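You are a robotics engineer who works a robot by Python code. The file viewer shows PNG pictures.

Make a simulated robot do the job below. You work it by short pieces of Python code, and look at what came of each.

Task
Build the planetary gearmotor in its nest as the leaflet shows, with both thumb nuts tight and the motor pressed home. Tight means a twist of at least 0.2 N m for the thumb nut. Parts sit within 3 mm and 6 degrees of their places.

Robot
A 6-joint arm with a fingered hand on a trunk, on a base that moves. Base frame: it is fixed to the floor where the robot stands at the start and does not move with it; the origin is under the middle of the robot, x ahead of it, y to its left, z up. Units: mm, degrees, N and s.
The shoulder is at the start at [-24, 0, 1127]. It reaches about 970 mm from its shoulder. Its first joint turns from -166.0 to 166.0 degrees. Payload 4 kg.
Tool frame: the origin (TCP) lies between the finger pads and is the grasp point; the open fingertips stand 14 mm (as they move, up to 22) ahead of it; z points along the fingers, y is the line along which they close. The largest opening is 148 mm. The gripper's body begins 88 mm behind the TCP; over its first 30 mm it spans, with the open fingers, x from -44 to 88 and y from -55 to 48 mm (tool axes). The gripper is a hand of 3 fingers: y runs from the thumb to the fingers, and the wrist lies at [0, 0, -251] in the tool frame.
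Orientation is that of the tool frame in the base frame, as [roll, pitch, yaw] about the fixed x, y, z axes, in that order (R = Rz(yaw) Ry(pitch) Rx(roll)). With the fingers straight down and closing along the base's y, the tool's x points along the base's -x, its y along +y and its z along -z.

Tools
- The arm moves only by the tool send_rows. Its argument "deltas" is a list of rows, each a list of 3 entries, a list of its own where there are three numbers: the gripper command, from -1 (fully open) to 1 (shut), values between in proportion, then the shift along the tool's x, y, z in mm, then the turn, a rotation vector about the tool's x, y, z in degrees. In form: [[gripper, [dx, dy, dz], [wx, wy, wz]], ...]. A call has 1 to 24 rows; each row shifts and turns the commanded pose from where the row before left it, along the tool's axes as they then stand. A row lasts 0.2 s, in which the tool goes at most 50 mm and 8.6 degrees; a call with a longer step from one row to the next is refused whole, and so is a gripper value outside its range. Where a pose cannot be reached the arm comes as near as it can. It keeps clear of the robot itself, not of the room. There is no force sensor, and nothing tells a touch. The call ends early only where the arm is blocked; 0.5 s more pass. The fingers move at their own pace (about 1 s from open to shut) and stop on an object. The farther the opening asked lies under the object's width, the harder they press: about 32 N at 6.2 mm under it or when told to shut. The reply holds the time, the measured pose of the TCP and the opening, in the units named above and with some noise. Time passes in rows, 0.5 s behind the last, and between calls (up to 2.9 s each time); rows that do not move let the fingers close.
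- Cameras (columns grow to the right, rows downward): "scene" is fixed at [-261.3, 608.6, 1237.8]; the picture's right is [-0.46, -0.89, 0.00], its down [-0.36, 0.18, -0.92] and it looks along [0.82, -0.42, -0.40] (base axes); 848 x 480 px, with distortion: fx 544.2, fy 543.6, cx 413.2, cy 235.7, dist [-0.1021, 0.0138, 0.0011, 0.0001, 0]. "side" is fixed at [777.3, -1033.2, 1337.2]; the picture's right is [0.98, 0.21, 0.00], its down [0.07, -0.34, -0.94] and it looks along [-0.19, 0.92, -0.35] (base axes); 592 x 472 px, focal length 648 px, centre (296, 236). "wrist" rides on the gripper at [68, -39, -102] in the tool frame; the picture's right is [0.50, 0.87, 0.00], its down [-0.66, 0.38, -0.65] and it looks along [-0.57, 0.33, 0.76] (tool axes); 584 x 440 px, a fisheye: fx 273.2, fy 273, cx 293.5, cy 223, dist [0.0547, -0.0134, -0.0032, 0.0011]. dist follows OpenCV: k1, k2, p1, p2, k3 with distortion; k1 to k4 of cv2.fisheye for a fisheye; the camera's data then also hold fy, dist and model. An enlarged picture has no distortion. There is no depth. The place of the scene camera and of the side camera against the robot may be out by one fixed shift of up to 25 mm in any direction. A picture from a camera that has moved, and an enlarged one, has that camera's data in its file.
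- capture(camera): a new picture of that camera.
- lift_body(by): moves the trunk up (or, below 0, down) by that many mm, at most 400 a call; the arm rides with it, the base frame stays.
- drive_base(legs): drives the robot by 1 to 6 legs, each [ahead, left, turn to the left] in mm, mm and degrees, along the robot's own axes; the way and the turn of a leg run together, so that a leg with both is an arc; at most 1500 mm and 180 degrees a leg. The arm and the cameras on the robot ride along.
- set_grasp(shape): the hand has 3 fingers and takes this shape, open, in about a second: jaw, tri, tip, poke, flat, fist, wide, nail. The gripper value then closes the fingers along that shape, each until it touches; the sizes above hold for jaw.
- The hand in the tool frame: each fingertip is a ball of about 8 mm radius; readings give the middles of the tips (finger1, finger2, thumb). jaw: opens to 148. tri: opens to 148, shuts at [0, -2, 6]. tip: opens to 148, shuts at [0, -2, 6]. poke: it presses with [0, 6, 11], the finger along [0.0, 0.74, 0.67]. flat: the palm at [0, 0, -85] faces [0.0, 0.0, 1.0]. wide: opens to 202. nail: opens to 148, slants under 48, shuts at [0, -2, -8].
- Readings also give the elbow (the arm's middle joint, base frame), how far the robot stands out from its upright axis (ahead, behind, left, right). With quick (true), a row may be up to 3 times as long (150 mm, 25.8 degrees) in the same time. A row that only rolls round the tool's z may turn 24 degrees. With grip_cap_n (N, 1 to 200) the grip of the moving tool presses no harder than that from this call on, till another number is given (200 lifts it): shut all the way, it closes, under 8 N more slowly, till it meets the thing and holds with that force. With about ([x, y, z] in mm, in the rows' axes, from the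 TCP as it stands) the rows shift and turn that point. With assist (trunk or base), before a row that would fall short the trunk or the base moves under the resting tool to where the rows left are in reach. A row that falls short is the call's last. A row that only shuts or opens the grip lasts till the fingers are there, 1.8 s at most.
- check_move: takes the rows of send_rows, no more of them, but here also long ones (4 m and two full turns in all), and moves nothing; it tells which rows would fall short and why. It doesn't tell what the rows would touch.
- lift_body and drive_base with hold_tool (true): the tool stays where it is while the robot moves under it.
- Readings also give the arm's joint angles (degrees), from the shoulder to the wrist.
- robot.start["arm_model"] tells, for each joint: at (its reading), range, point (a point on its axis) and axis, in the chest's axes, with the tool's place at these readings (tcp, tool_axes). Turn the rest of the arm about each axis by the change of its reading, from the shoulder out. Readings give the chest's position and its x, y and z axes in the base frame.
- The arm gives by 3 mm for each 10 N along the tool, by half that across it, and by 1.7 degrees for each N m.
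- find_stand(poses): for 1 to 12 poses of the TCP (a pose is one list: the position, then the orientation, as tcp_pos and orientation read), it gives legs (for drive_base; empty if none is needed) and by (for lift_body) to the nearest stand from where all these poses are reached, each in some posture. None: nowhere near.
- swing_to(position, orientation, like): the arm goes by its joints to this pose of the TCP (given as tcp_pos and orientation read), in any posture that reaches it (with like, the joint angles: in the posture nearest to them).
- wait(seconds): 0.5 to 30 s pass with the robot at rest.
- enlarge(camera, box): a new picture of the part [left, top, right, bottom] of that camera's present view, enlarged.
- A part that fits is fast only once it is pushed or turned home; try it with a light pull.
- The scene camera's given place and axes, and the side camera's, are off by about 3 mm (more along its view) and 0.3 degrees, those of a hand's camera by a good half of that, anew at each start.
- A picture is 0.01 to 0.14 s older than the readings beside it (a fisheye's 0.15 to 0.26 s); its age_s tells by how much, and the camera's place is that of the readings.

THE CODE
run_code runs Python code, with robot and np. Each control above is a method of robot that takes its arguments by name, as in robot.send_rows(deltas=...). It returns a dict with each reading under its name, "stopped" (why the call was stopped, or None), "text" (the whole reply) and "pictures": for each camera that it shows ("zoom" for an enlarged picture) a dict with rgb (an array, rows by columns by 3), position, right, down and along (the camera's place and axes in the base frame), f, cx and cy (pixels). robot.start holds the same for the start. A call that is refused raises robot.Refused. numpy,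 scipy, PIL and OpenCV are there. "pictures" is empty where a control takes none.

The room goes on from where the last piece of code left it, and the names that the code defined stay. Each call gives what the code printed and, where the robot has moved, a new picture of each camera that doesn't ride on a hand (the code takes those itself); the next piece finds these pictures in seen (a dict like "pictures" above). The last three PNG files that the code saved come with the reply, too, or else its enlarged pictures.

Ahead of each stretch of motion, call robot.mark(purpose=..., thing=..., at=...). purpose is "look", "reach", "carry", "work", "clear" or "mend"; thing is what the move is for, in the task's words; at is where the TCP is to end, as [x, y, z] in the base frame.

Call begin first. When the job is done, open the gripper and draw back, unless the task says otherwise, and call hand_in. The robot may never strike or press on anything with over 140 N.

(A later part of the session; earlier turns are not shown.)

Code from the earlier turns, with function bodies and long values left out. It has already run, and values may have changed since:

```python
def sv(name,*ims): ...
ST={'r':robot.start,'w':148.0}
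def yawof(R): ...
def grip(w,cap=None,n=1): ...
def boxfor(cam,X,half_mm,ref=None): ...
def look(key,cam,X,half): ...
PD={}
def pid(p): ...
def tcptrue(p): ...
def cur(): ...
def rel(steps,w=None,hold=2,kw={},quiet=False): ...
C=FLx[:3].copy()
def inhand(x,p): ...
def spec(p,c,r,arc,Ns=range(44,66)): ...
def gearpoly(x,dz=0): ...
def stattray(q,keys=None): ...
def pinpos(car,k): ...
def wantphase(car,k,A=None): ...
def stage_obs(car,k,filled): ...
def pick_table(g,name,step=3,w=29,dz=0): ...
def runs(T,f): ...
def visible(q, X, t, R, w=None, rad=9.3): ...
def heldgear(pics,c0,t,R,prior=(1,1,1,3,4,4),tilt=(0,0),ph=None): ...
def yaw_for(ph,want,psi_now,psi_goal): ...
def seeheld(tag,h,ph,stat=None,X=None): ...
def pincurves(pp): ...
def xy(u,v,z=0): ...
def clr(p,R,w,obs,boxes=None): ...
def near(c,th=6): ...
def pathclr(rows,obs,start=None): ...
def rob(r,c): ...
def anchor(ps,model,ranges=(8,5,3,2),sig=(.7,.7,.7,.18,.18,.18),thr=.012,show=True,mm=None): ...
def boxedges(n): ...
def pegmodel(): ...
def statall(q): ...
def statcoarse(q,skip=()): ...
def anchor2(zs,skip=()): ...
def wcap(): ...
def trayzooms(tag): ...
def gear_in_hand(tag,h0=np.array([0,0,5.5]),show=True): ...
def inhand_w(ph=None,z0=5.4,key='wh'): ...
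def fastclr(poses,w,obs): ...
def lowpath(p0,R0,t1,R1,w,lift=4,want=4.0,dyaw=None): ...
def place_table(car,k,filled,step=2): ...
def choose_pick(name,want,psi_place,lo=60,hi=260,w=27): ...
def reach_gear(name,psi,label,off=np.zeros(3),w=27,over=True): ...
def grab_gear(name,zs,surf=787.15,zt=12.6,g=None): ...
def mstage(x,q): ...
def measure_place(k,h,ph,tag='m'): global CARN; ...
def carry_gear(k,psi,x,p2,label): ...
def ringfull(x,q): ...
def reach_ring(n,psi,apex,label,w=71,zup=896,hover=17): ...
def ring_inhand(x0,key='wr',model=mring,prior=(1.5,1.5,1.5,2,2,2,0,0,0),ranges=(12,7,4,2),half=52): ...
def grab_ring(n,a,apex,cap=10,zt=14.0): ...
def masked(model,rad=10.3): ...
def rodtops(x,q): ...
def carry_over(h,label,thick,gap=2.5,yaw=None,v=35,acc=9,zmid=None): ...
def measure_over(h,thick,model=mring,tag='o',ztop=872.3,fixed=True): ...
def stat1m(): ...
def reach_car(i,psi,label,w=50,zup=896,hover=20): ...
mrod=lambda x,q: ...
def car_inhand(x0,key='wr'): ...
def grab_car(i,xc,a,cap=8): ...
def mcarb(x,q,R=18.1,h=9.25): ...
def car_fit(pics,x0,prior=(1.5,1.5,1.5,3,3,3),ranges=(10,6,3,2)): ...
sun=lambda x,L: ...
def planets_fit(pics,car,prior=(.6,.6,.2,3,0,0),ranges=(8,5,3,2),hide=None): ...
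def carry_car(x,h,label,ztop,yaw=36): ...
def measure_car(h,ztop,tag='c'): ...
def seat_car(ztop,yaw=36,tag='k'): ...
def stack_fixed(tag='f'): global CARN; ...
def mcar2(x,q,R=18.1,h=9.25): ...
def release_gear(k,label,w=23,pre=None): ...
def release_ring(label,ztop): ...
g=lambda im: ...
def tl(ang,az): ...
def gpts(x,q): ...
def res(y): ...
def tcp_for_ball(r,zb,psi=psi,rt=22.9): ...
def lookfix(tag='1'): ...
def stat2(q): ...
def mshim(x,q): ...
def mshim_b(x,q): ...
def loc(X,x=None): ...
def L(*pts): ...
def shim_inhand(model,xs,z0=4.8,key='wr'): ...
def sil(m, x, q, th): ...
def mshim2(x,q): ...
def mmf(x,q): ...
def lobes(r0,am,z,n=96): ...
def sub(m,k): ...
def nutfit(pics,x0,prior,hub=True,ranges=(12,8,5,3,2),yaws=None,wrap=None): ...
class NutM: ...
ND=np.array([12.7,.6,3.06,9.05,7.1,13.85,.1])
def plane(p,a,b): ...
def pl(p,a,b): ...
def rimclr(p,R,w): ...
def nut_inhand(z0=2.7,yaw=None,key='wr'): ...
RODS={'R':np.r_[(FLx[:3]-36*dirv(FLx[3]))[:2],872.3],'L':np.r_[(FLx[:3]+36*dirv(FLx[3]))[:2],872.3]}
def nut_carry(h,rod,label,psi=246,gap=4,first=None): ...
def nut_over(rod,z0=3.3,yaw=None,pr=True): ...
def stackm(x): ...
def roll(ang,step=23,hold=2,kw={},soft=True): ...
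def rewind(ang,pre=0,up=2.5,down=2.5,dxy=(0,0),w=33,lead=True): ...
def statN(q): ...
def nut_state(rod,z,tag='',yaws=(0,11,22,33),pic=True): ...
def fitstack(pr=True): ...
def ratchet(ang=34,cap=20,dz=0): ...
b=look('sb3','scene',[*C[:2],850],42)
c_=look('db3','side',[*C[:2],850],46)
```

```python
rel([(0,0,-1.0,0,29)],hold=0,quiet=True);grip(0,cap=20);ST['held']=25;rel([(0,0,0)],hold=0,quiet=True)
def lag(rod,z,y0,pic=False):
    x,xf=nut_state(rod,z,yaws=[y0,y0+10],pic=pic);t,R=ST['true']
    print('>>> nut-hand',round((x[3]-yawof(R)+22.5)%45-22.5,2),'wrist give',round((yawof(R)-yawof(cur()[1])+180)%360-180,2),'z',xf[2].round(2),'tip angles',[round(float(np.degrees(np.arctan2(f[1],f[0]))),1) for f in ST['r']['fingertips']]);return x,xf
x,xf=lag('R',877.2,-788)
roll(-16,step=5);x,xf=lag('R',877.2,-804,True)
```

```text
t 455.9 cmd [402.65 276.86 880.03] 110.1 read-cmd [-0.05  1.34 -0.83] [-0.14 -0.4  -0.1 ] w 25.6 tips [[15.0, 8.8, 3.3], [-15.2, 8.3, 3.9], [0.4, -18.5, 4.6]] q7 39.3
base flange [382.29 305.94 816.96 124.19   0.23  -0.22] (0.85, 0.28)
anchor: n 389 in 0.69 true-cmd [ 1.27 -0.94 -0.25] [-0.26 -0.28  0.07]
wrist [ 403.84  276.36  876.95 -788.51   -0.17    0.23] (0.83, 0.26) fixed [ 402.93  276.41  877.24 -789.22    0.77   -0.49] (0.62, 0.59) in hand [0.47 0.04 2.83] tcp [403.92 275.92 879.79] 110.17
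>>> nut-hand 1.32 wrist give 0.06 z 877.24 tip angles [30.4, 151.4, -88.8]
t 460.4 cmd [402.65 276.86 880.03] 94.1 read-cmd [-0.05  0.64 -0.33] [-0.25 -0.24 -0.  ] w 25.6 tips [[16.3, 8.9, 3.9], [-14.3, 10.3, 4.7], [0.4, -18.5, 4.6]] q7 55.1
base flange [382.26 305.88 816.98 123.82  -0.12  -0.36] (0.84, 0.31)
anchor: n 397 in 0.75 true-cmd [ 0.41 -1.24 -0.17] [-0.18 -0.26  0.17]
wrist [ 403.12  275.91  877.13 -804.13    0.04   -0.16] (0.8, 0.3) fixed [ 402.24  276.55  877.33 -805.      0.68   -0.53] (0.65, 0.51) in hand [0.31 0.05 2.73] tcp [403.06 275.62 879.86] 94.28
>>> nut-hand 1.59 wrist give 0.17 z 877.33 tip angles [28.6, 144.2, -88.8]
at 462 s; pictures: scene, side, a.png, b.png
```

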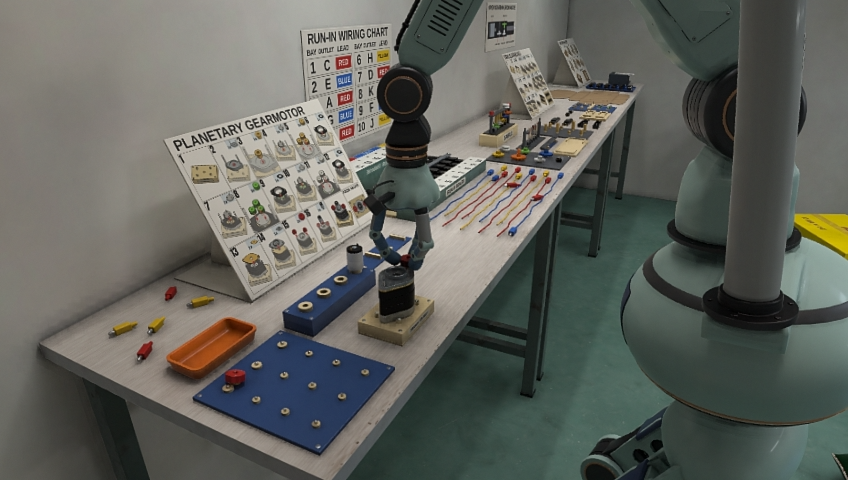

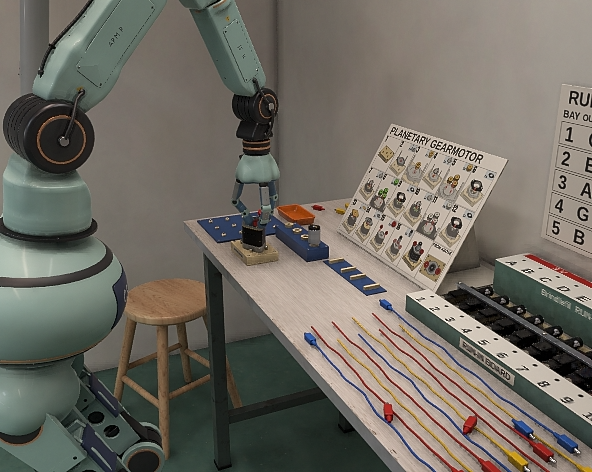

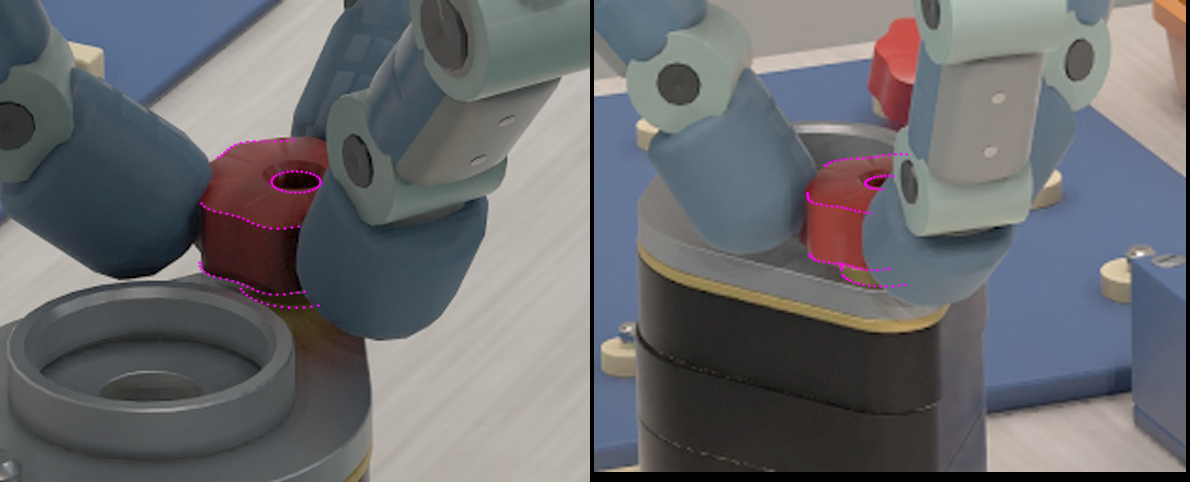

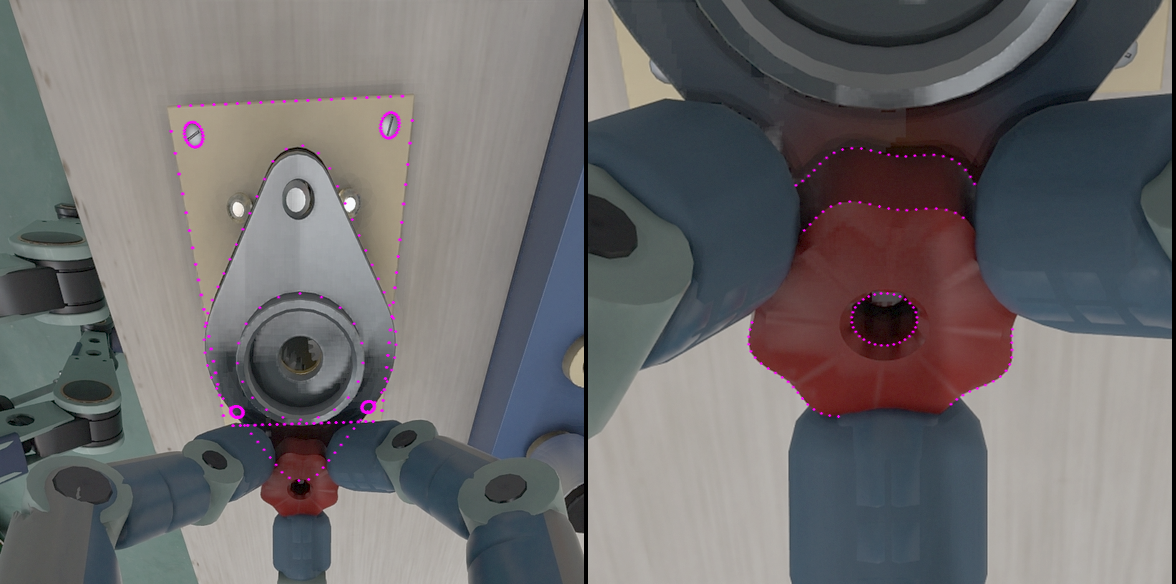

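```python
bx=boxfor('wrist',np.r_[RODS['R'][:2],874],27);print(bx)
def burst(n=3,dt=.6):
    import time
    out=[]
    for i in range(n):
        r=robot.enlarge(camera='wrist',box=list(bx));p=r['pictures']['zoom'];p['cam']='wrist';out.append((r,p));time.sleep(dt)
    return out
def nutyaw(p,y0,rod='R',z=877.2):
    ST['true']=t,R=tcptrue(p)
    x,s,m=nutfit([p],np.r_[t+R@[0.3,0.2,3],y0,0,0,ND],[1,1,1,10,1,1]+[0]*7,hub=False,ranges=(16,10,6,4,3),yaws=[y0,y0+10],wrap=lambda m:masked(m,rad=9.6))
    return round((x[3]-yawof(R)+22.5)%45-22.5,2),inhand(x,p)[0],s
pre=burst(1,0)
roll(-16,step=5,hold=1)
bs=burst()
for r,p in pre+bs: print(r.get('time'),r.get('orientation'),r.get('fingertips'),nutyaw(p,yawof(tcptrue(p)[1])+1.5))
print(bs[0][0]['text'])
x,xf=lag('R',877.2,-820,True)
```

```text
[234, 144, 345, 255]
t 464.3 cmd [402.65 276.86 880.03] 78.1 read-cmd [0.15 0.84 0.07] [-0.27  0.03  0.1 ] w 25.6 tips [[16.3, 8.9, 3.9], [-15.4, 8.3, 4.5], [0.4, -18.5, 4.6]] q7 70.4
None None None (np.float64(0.83), array([0.3 , 0.04, 2.71]), (0.75, 0.28))
None None None (np.float64(5.25), array([ 0.58, -0.01,  3.03]), (0.83, 0.28))
None None None (np.float64(4.99), array([0.55, 0.  , 3.09]), (0.82, 0.28))
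None None None (np.float64(5.0), array([0.54, 0.01, 3.11]), (0.85, 0.3))
5.08 times; it has an f, cx and cy of its own
base flange [381.99 306.02 817.13 123.91  -0.23  -0.14] (0.74, 0.32)
anchor: n 370 in 0.7 true-cmd [-0.14 -1.44  0.28] [-0.29 -0.27  0.06]
wrist [ 402.65  275.91  877.22 -816.8    -0.34   -0.23] (0.83, 0.31) fixed [ 402.44  276.9   877.46 -818.31    0.21   -0.44] (0.63, 0.44) in hand [0.54 0.   3.09] tcp [402.51 275.42 880.32] 78.16
>>> nut-hand 5.03 wrist give 0.06 z 877.46 tip angles [28.6, 151.7, -88.8]
at 465 s; pictures: scene, side, a.png, b.png
```

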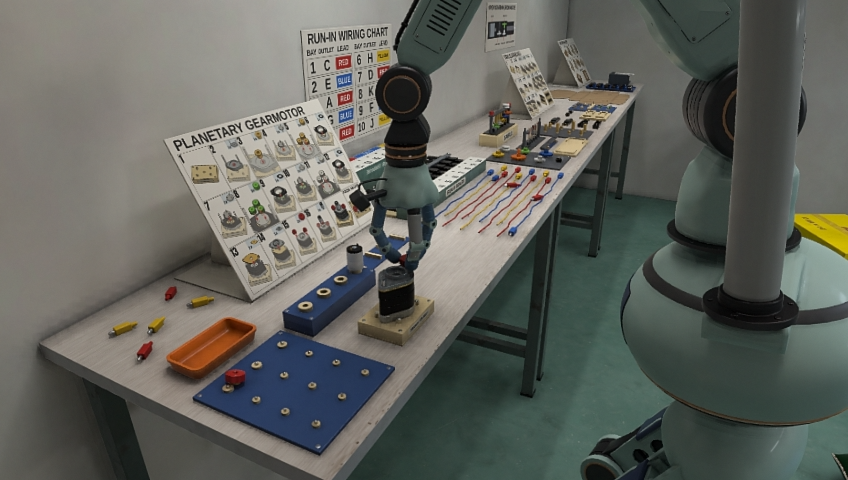

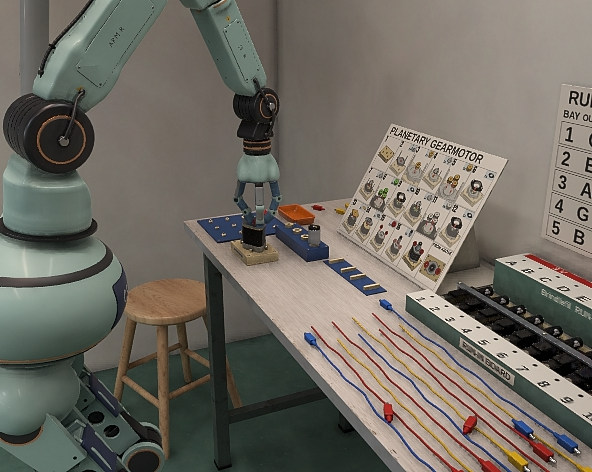

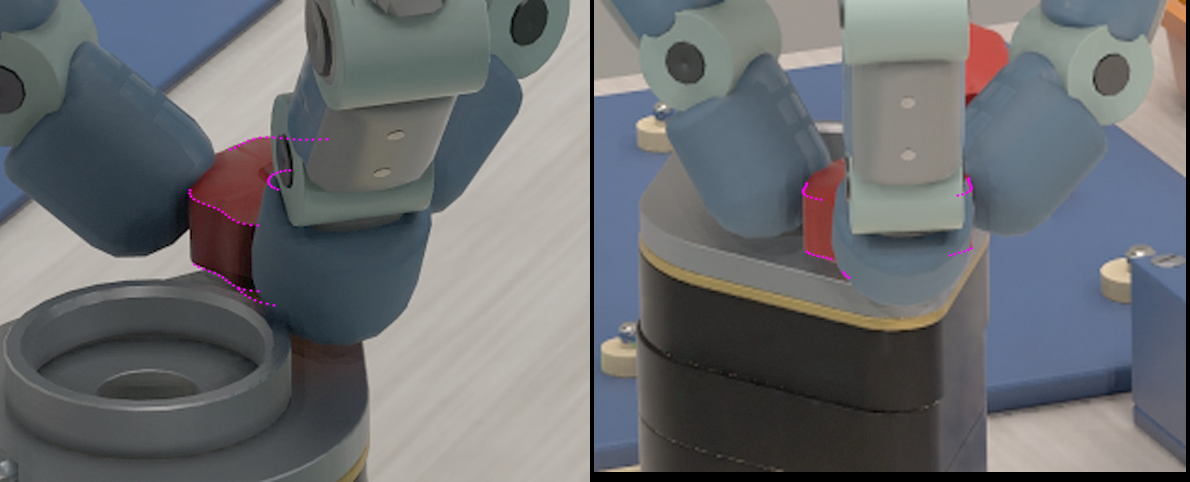

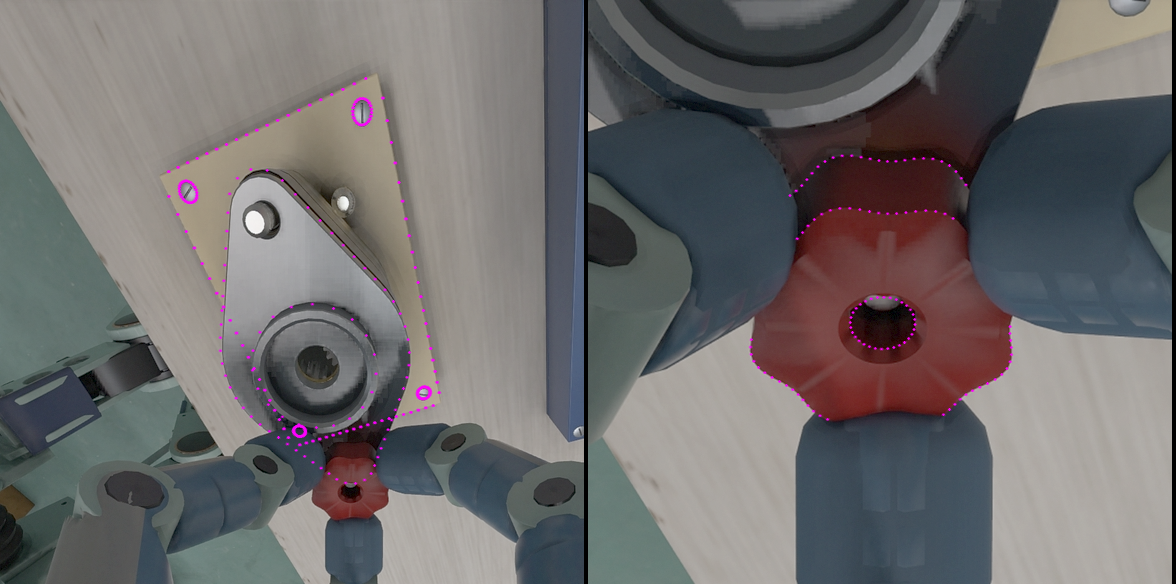

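```python
rel([(0,0,0,0,33.5),(0,0,0,0,33.5),(0,0,0,6,33.5),(0,0,0,16,33.5),(0,0,0,10,33.5),(0,0,0,0,28)],hold=0,quiet=True);ST['held']=0
grip(0,cap=200);ST['held']=25;rel([(0,0,0)],hold=0,quiet=True)
pre=burst(1,0);x,xf=lag('R',877.2,-817)
roll(-30,step=6,hold=1)
bs=burst()
for r,p in pre+bs: print(nutyaw(p,yawof(tcptrue(p)[1])+30))
x,xf=lag('R',877.2,-845,True)
```

```text
t 467.8 cmd [402.65 276.86 880.03] 110.1 read-cmd [ 0.35 -0.46 -0.43] [-0.21 -0.21 -0.  ] w 27.2 tips [[14.8, 7.6, 4.4], [-15.0, 8.5, 4.2], [0.7, -19.0, 3.6]] q7 39.0
base flange [382.06 306.02 816.94 124.13   0.14  -0.18] (0.87, 0.28)
anchor: n 381 in 0.7 true-cmd [ 1.22 -0.8   0.53] [-0.41 -0.12  0.07]
wrist [ 403.56  276.16  877.12 -818.08   -0.45    0.3 ] (0.87, 0.25) fixed [ 402.59  276.5   877.17 -818.93    0.81   -0.43] (0.66, 0.43) in hand [ 0.24 -0.27  3.44] tcp [403.87 276.06 880.56] 110.17
>>> nut-hand 16.74 wrist give 0.07 z 877.17 tip angles [27.2, 150.5, -87.9]
t 469.7 cmd [402.65 276.86 880.03] 80.1 read-cmd [-0.15 -0.16  0.27] [-0.52 -0.24  0.  ] w 27.2 tips [[15.9, 7.0, 3.0], [-12.6, 11.1, 4.1], [0.7, -19.0, 3.6]] q7 69.2
(np.float64(16.86), array([ 0.31, -0.26,  3.29]), (0.84, 0.27))
(np.float64(-15.47), array([ 0.82, -0.18,  3.15]), (0.79, 0.3))
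(np.float64(-15.49), array([ 0.7 , -0.29,  3.27]), (0.82, 0.28))
(np.float64(-15.95), array([ 0.56, -0.31,  3.27]), (0.85, 0.27))
base flange [381.39 305.5  817.23 126.52   0.46  -1.13] (0.81, 0.33)
anchor: n 375 in 0.7 true-cmd [ 2.36 -1.49  0.87] [-0.46 -0.1  -0.4 ]
wrist [ 404.28  276.52  878.98 -843.57   -0.12   -0.04] (0.78, 0.27) fixed [ 402.48  277.72  877.7  -843.13    1.08   -1.45] (0.57, 0.57) in hand [ 1.35 -1.44  3.49] tcp [405.01 275.37 880.91] 79.7
>>> nut-hand 21.73 wrist give -0.41 z 877.7 tip angles [23.8, 138.6, -87.9]
at 475 s; pictures: scene, side, a.png, b.png
```

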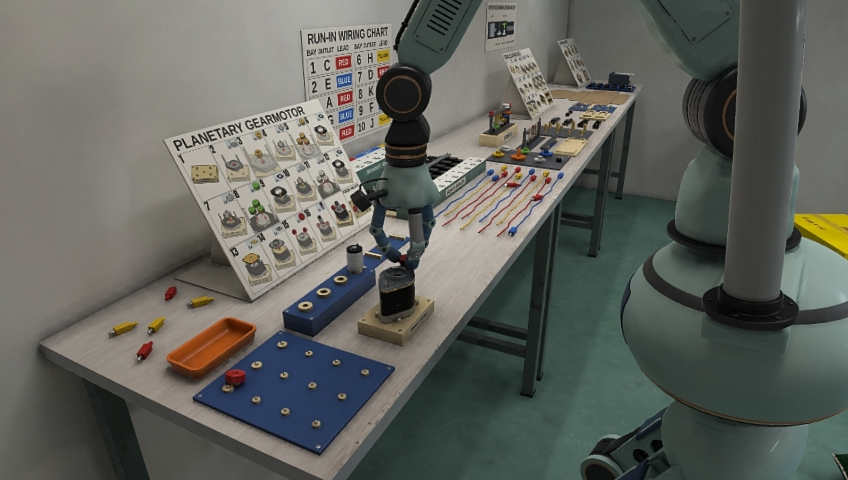

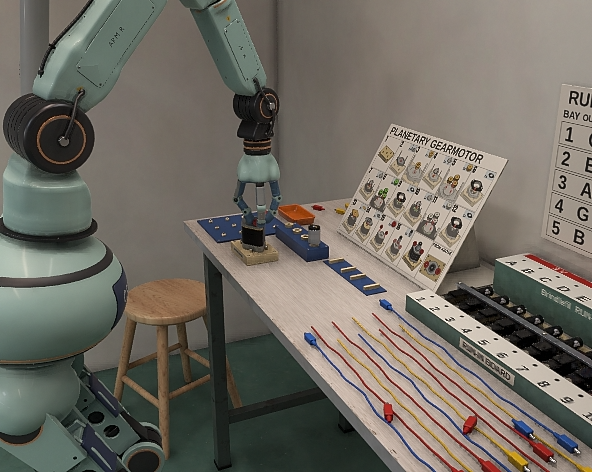

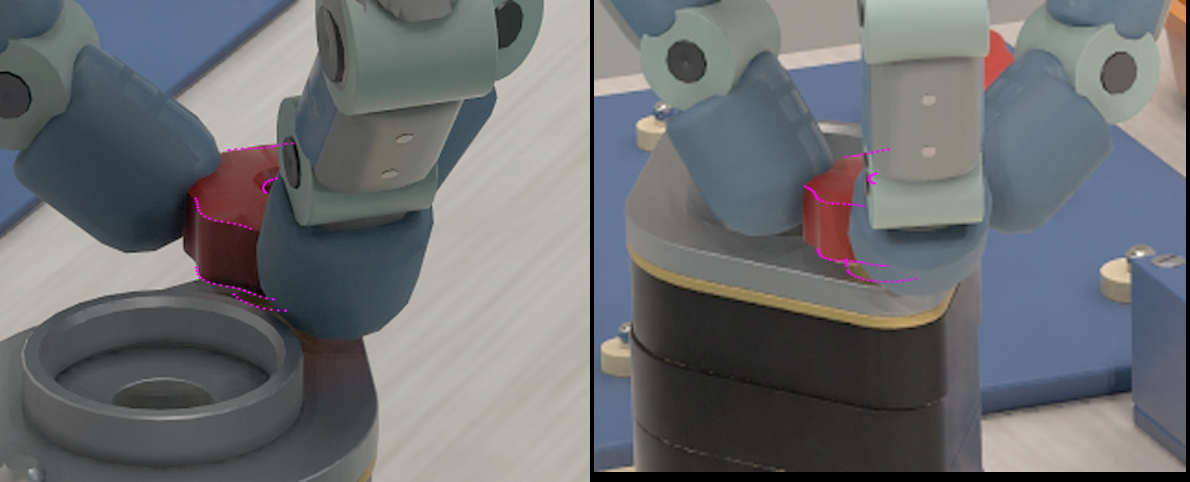

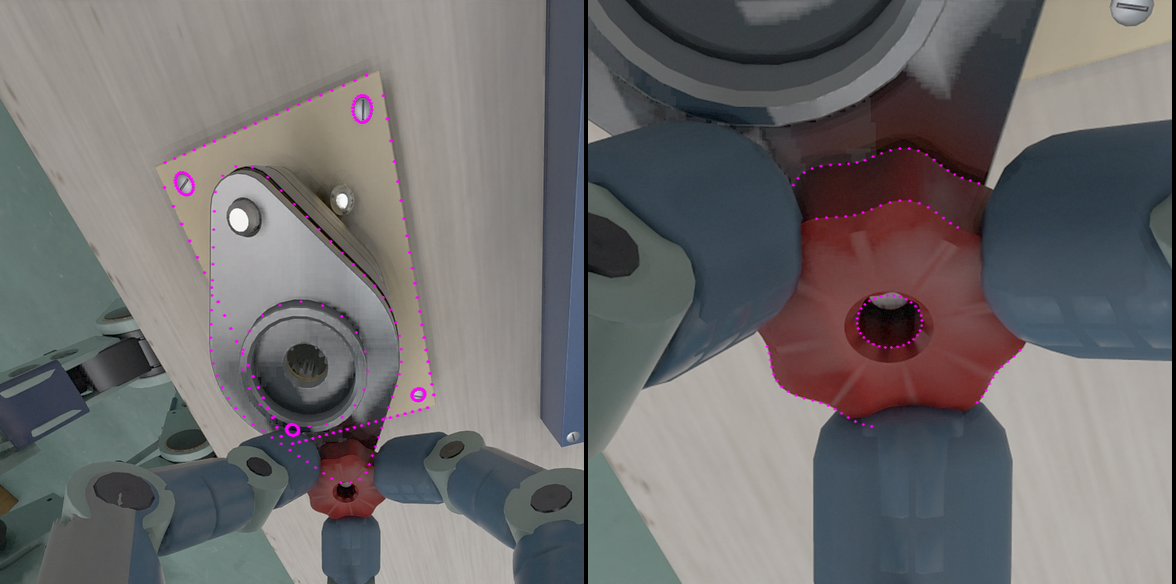

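```python
rel([(0,0,0,0,33.5),(0,0,0,0,33.5),(0,0,0,6,33.5),(0,0,0,15,33.5),(0,0,0,9,33.5)],hold=2,kw={'grip_cap_n':15});ST['held']=0
x,xf=nut_state('R',877.1,yaws=[-843,-832])
b=look('sb3','scene',[*C[:2],840],60);c_=look('db3','side',[*C[:2],840],64)
sv('c.png',g(b['rgb'])[:,130:720],g(c_['rgb']))
```

```text
t 481.1 cmd [402.65 276.86 880.03] 110.1 read-cmd [ 0.35 -0.16  0.67] [-0.33 -0.47 -0.3 ] w 30.4 tips [[17.8, 9.5, 3.9], [-15.5, 10.2, 3.4], [0.4, -19.7, 3.7]] q7 40.1
base flange [381.11 306.11 816.96 126.16   0.28  -0.28] (0.81, 0.32)
anchor: n 361 in 0.71 true-cmd [ 1.25 -1.    1.07] [-0.54 -0.57 -0.18]
wrist [ 402.77  277.42  877.22 -841.98   -0.     -0.02] (0.87, 0.25) fixed [ 402.46  277.08  877.13 -841.6     0.62   -0.28] (0.62, 0.48) in hand [ 1.29 -0.31  3.88] tcp [403.9  275.86 881.11] 109.92
at 484 s; pictures: scene, side, a.png, b.png, c.png
```

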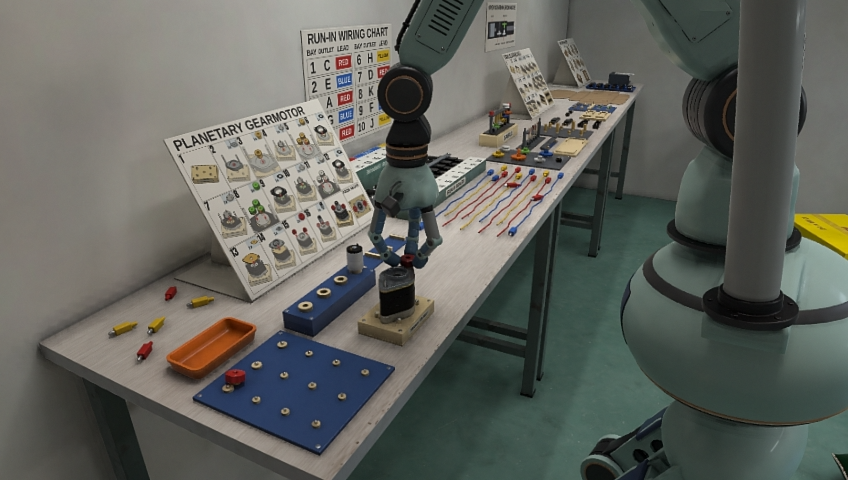

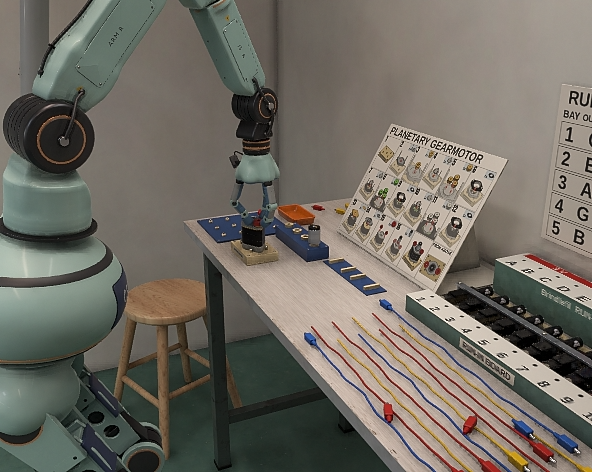

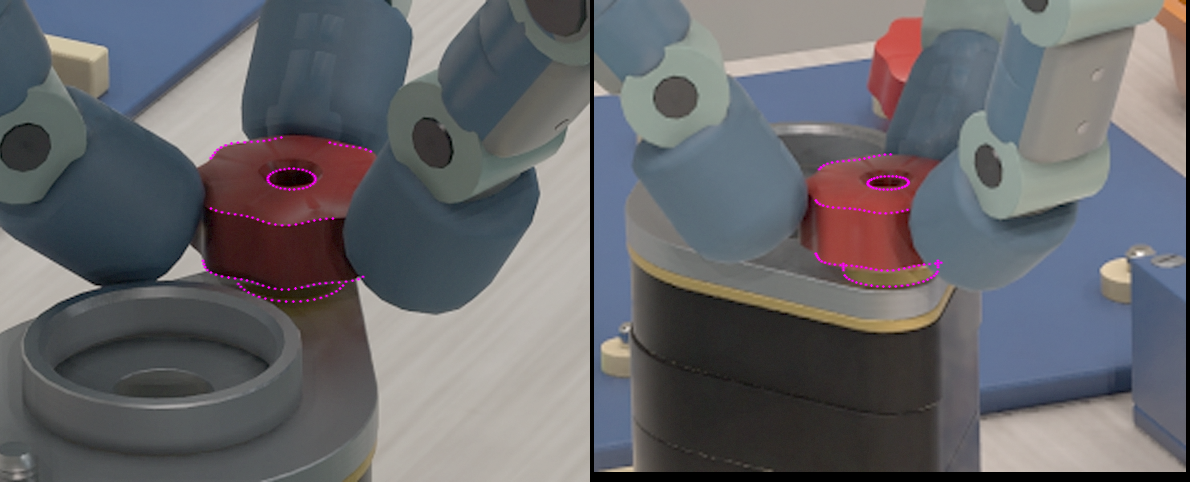

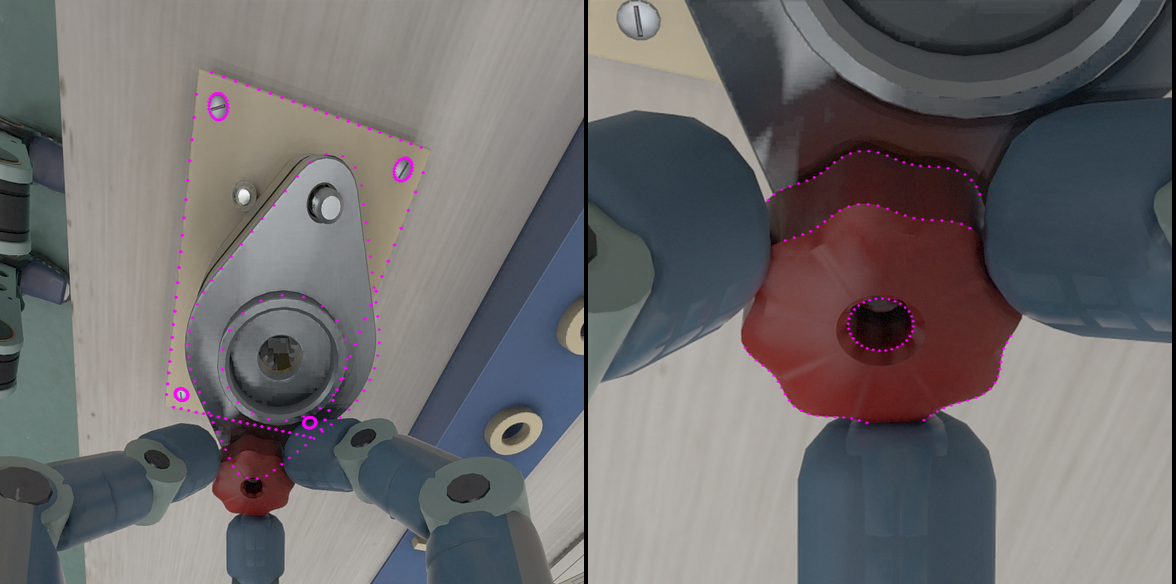

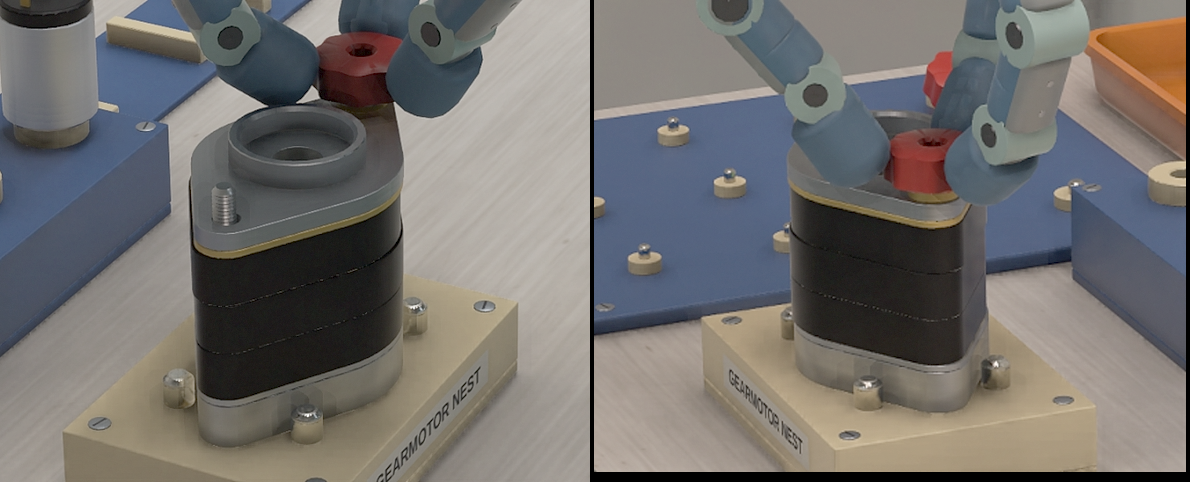

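```python
grip(38);rel([(0,0,0)],hold=0)
x,xf=nut_state('R',877.1,yaws=[-843,-832])
print(wcap().keys() if hasattr(wcap(),'keys') else '')
```

```text
t 488.2 cmd [402.65 276.86 880.03] 110.1 read-cmd [ 0.35  0.04 -0.13] [-0.33 -0.47 -0.3 ] w 37.4 tips [[18.2, 10.1, 2.9], [-16.2, 10.0, 2.8], [0.1, -20.8, 2.6]] q7 40.0
t 489.0 cmd [402.65 276.86 880.03] 110.1 read-cmd [ 0.05 -0.06  0.17] [-0.33 -0.47 -0.3 ] w 35.2 tips [[20.4, 9.9, 4.3], [-15.7, 10.4, 3.8], [0.1, -20.8, 2.6]] q7 40.0
base flange [380.92 306.32 816.98 125.93   0.5   -0.17] (0.84, 0.29)
anchor: n 336 in 0.68 true-cmd [ 0.93 -1.23  0.25] [-0.47 -0.6  -0.14]
wrist [ 402.87  276.79  876.8  -842.24   -0.16    0.07] (0.88, 0.24) fixed [ 402.25  277.04  877.13 -842.23    0.57   -0.21] (0.65, 0.52) in hand [ 1.39 -0.31  3.45] tcp [403.58 275.63 880.28] 109.96
dict_keys(['position', 'right', 'down', 'along', 'f', 'cx', 'cy', 'fy', 'dist', 'model', 'age_s', 'rgb', 'cam'])
at 489 s; pictures: scene, side, a.png, b.png
```

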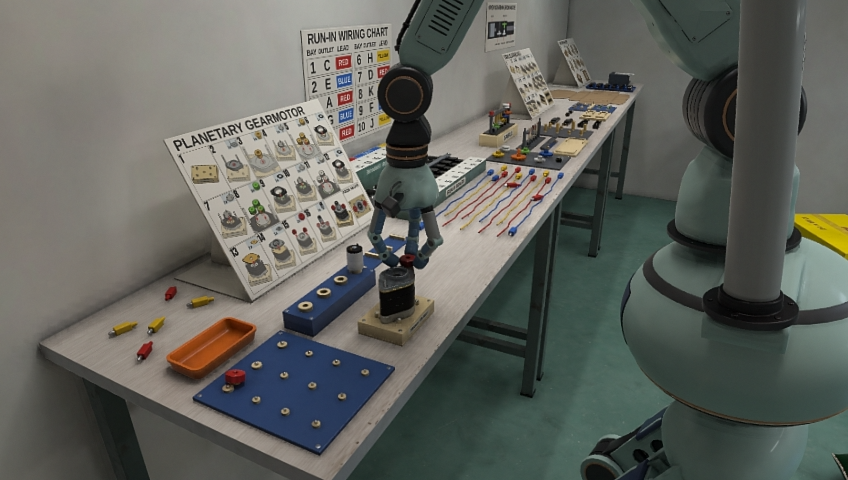

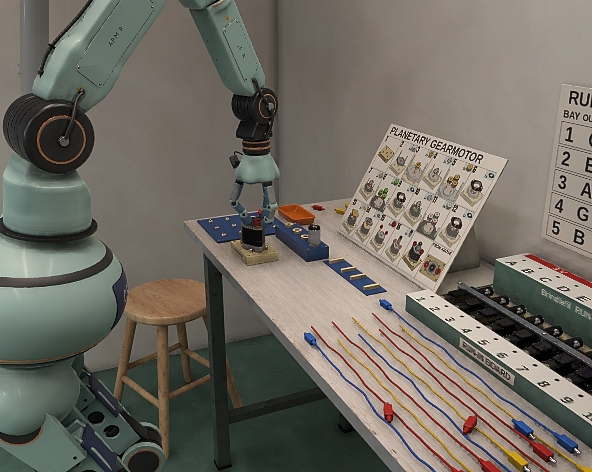

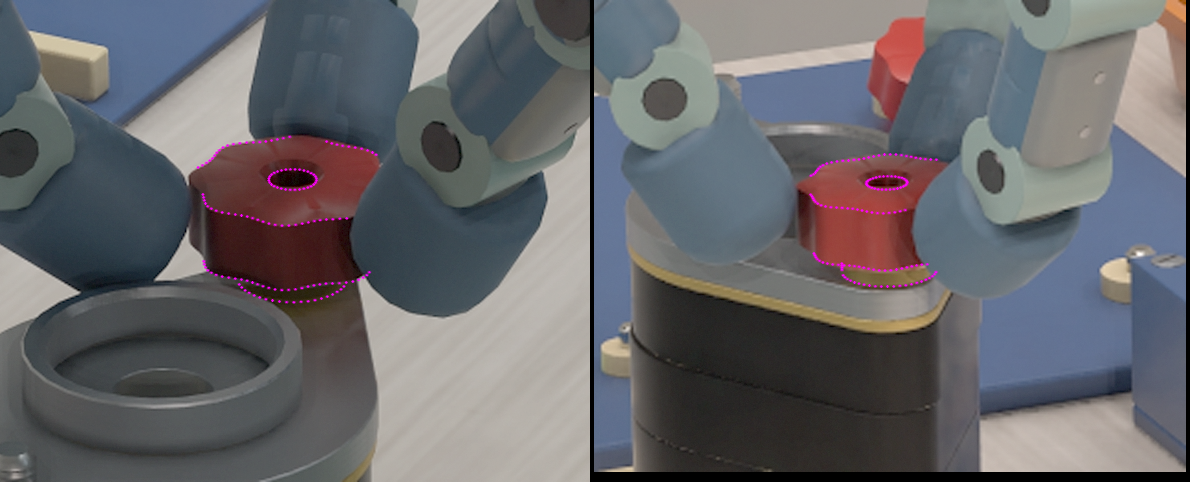

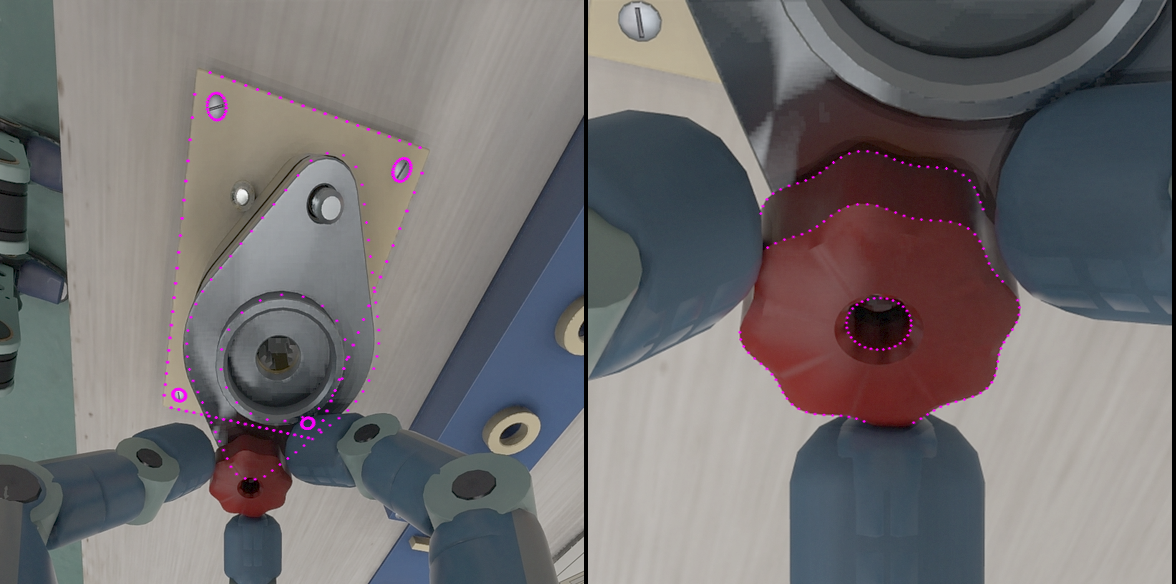

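```python
rel([(0,0,0,0,48),(0,0,0,0,48),(-.9,1.0,0,0,48),(0,0,0,0,40),(0,0,0,0,30)],hold=1,kw={'grip_cap_n':22})
x,xf=nut_state('R',877.1,yaws=[-843],pic=False)
grip(0);ST['held']=25;rel([(0,0,0)],hold=0)
x,xf=lag('R',877.1,-843,True)
```

```text
t 491.4 cmd [401.75 277.86 880.03] 110.1 read-cmd [ 0.65 -1.26  0.37] [-0.33 -0.47 -0.3 ] w 30.1 tips [[20.4, 11.6, 5.5], [-20.4, 12.5, 5.6], [-0.4, -22.6, 6.5]] q7 40.2
base flange [380.75 306.39 817.05 125.93   0.66  -0.19] (0.83, 0.32)
anchor: n 343 in 0.7 true-cmd [ 1.01 -1.86  1.1 ] [-0.44 -0.61 -0.22]
wrist [ 402.85  276.53  877.46 -842.36   -0.2     0.05] (0.89, 0.25) fixed [ 402.24  277.02  877.08 -842.11    0.43   -0.21] (0.64, 0.54) in hand [0.53 0.22 3.67] tcp [402.76 276.   881.14] 109.88
t 492.3 cmd [401.75 277.86 880.03] 110.1 read-cmd [ 0.55 -1.26 -0.03] [-0.36 -0.37 -0.3 ] w 21.3 tips [[15.9, 10.0, 5.8], [-16.1, 8.6, 5.4], [0.1, -18.3, 6.1]] q7 40.2
t 492.9 cmd [401.75 277.86 880.03] 110.1 read-cmd [ 0.85 -1.16 -0.83] [-0.36 -0.37 -0.3 ] w 21.5 tips [[15.9, 10.0, 5.8], [-14.8, 8.2, 4.9], [0.1, -18.3, 6.1]] q7 40.1
base flange [380.95 306.28 816.98 125.82   0.44  -0.2 ] (0.84, 0.37)
anchor: n 365 in 0.67 true-cmd [ 1.16 -1.73  0.46] [-0.46 -0.5  -0.14]
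wrist [ 403.09  276.33  878.03 -842.28   -0.17    0.07] (0.85, 0.25) fixed [ 402.4   277.07  877.12 -841.89    0.69   -0.07] (0.65, 0.49) in hand [0.5  0.42 2.75] tcp [402.91 276.13 880.49] 109.96
>>> nut-hand -7.24 wrist give -0.15 z 877.12 tip angles [32.2, 151.0, -89.7]
at 494 s; pictures: scene, side, a.png, b.png
```

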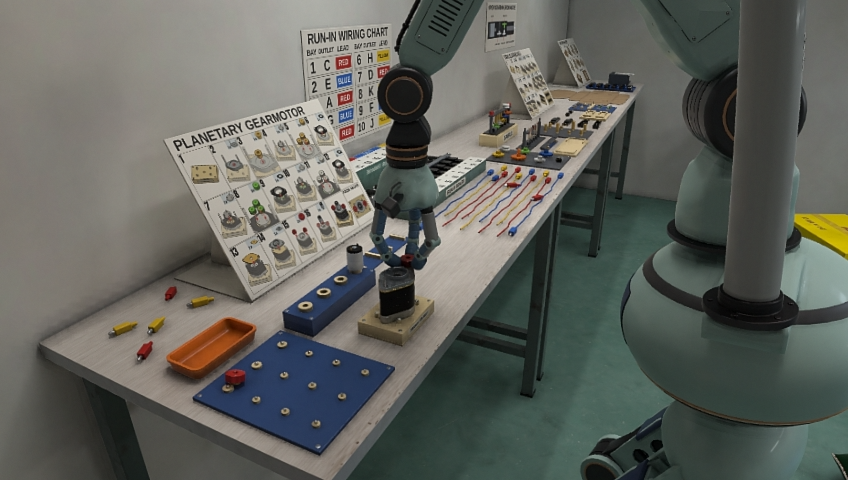

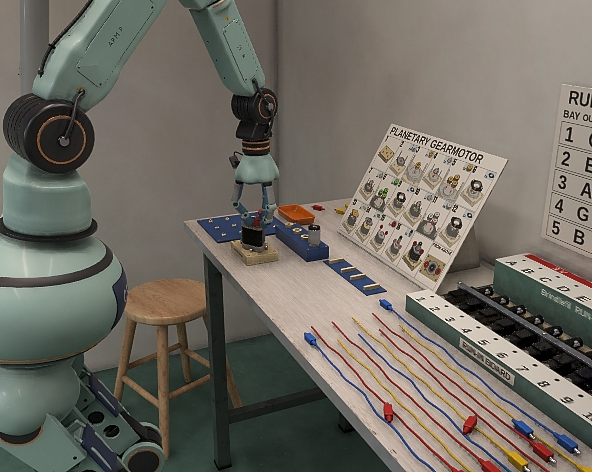

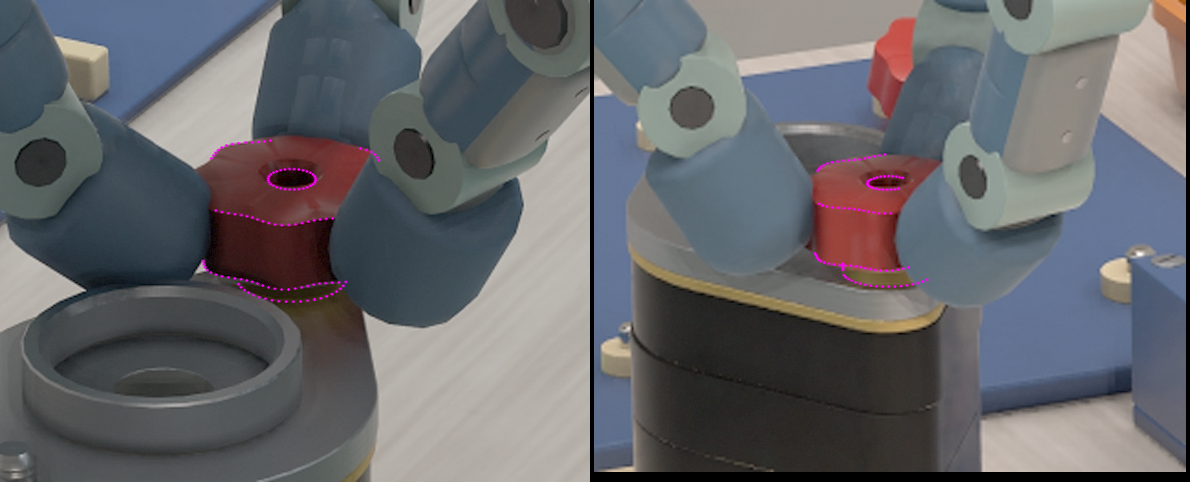

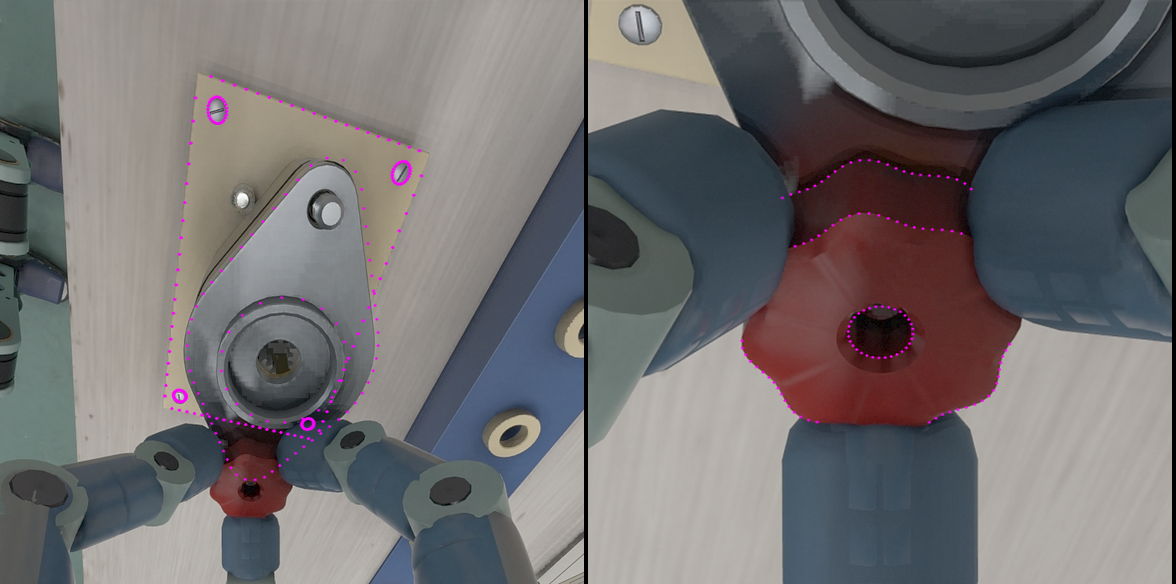

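```python
import time
def snap(tag,rod):
    wcap();a=look('sa'+tag,'wrist',[*C[:2],835],80);n=look('sn'+tag,'wrist',np.r_[RODS[rod][:2],874],27);return a,n
def evalsnap(s):
    a,n=s;PD.pop(pid(a),None);PD.pop(pid(n),None);t,R=anchor(a,statN,ranges=(8,5,3,2),show=False)
    if pid(n)!=pid(a): PD[pid(n)]=PD[pid(a)]
    ST['true']=t,R
    x,sc,m=nutfit([n],np.r_[t+R@[0.3,0.2,3],0,0,0,ND],[1,1,1,10,1,1]+[0]*7,hub=False,ranges=(16,10,6,4,3),yaws=[0,11,22,33],wrap=lambda m:masked(m,rad=9.6))
    print('hand yaw',round(yawof(R),2),'give',round((yawof(R)-yawof(cur()[1])+180)%360-180,2),'nut yaw',round(x[3]%45,2),'nut-hand',round((x[3]-yawof(R)+22.5)%45-22.5,2),'in hand',inhand(x,n)[0],'tcp',t,sc)
roll(-22,step=5,hold=1)
s1=snap('1','R');time.sleep(1.5);s2=snap('2','R')
evalsnap(s1);evalsnap(s2)
x,xf=lag('R',877.1,-860,True)
```

```text
t 498.5 cmd [401.75 277.86 880.03] 88.1 read-cmd [ 0.15 -0.96 -0.43] [-0.38 -0.21 -0.2 ] w 21.5 tips [[17.7, 6.8, 5.7], [-12.9, 11.4, 5.3], [-0.2, -16.3, 5.0]] q7 61.5
hand yaw 88.4 give 0.29 nut yaw 3.51 nut-hand 5.11 in hand [1.46 0.57 2.03] tcp [401.4  275.76 879.93] (0.79, 0.32)
hand yaw 88.26 give 0.16 nut yaw 44.7 nut-hand 1.44 in hand [0.83 0.75 2.17] tcp [401.39 276.55 880.39] (0.83, 0.27)
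base flange [380.22 307.33 817.21 124.49   0.34   0.05] (0.75, 0.31)
anchor: n 364 in 0.65 true-cmd [-0.24 -0.78  0.13] [-0.57 -0.26  0.14]
wrist [ 402.    277.06  877.66 -859.6    -0.5     0.06] (0.83, 0.26) fixed [ 401.27  277.59  877.45 -859.77    0.41   -0.43] (0.55, 0.43) in hand [0.03 0.47 2.51] tcp [401.51 277.08 880.16] 88.24
>>> nut-hand -2.84 wrist give 0.14 z 877.45 tip angles [21.0, 138.5, -90.7]
at 504 s; pictures: scene, side, a.png, b.png
```

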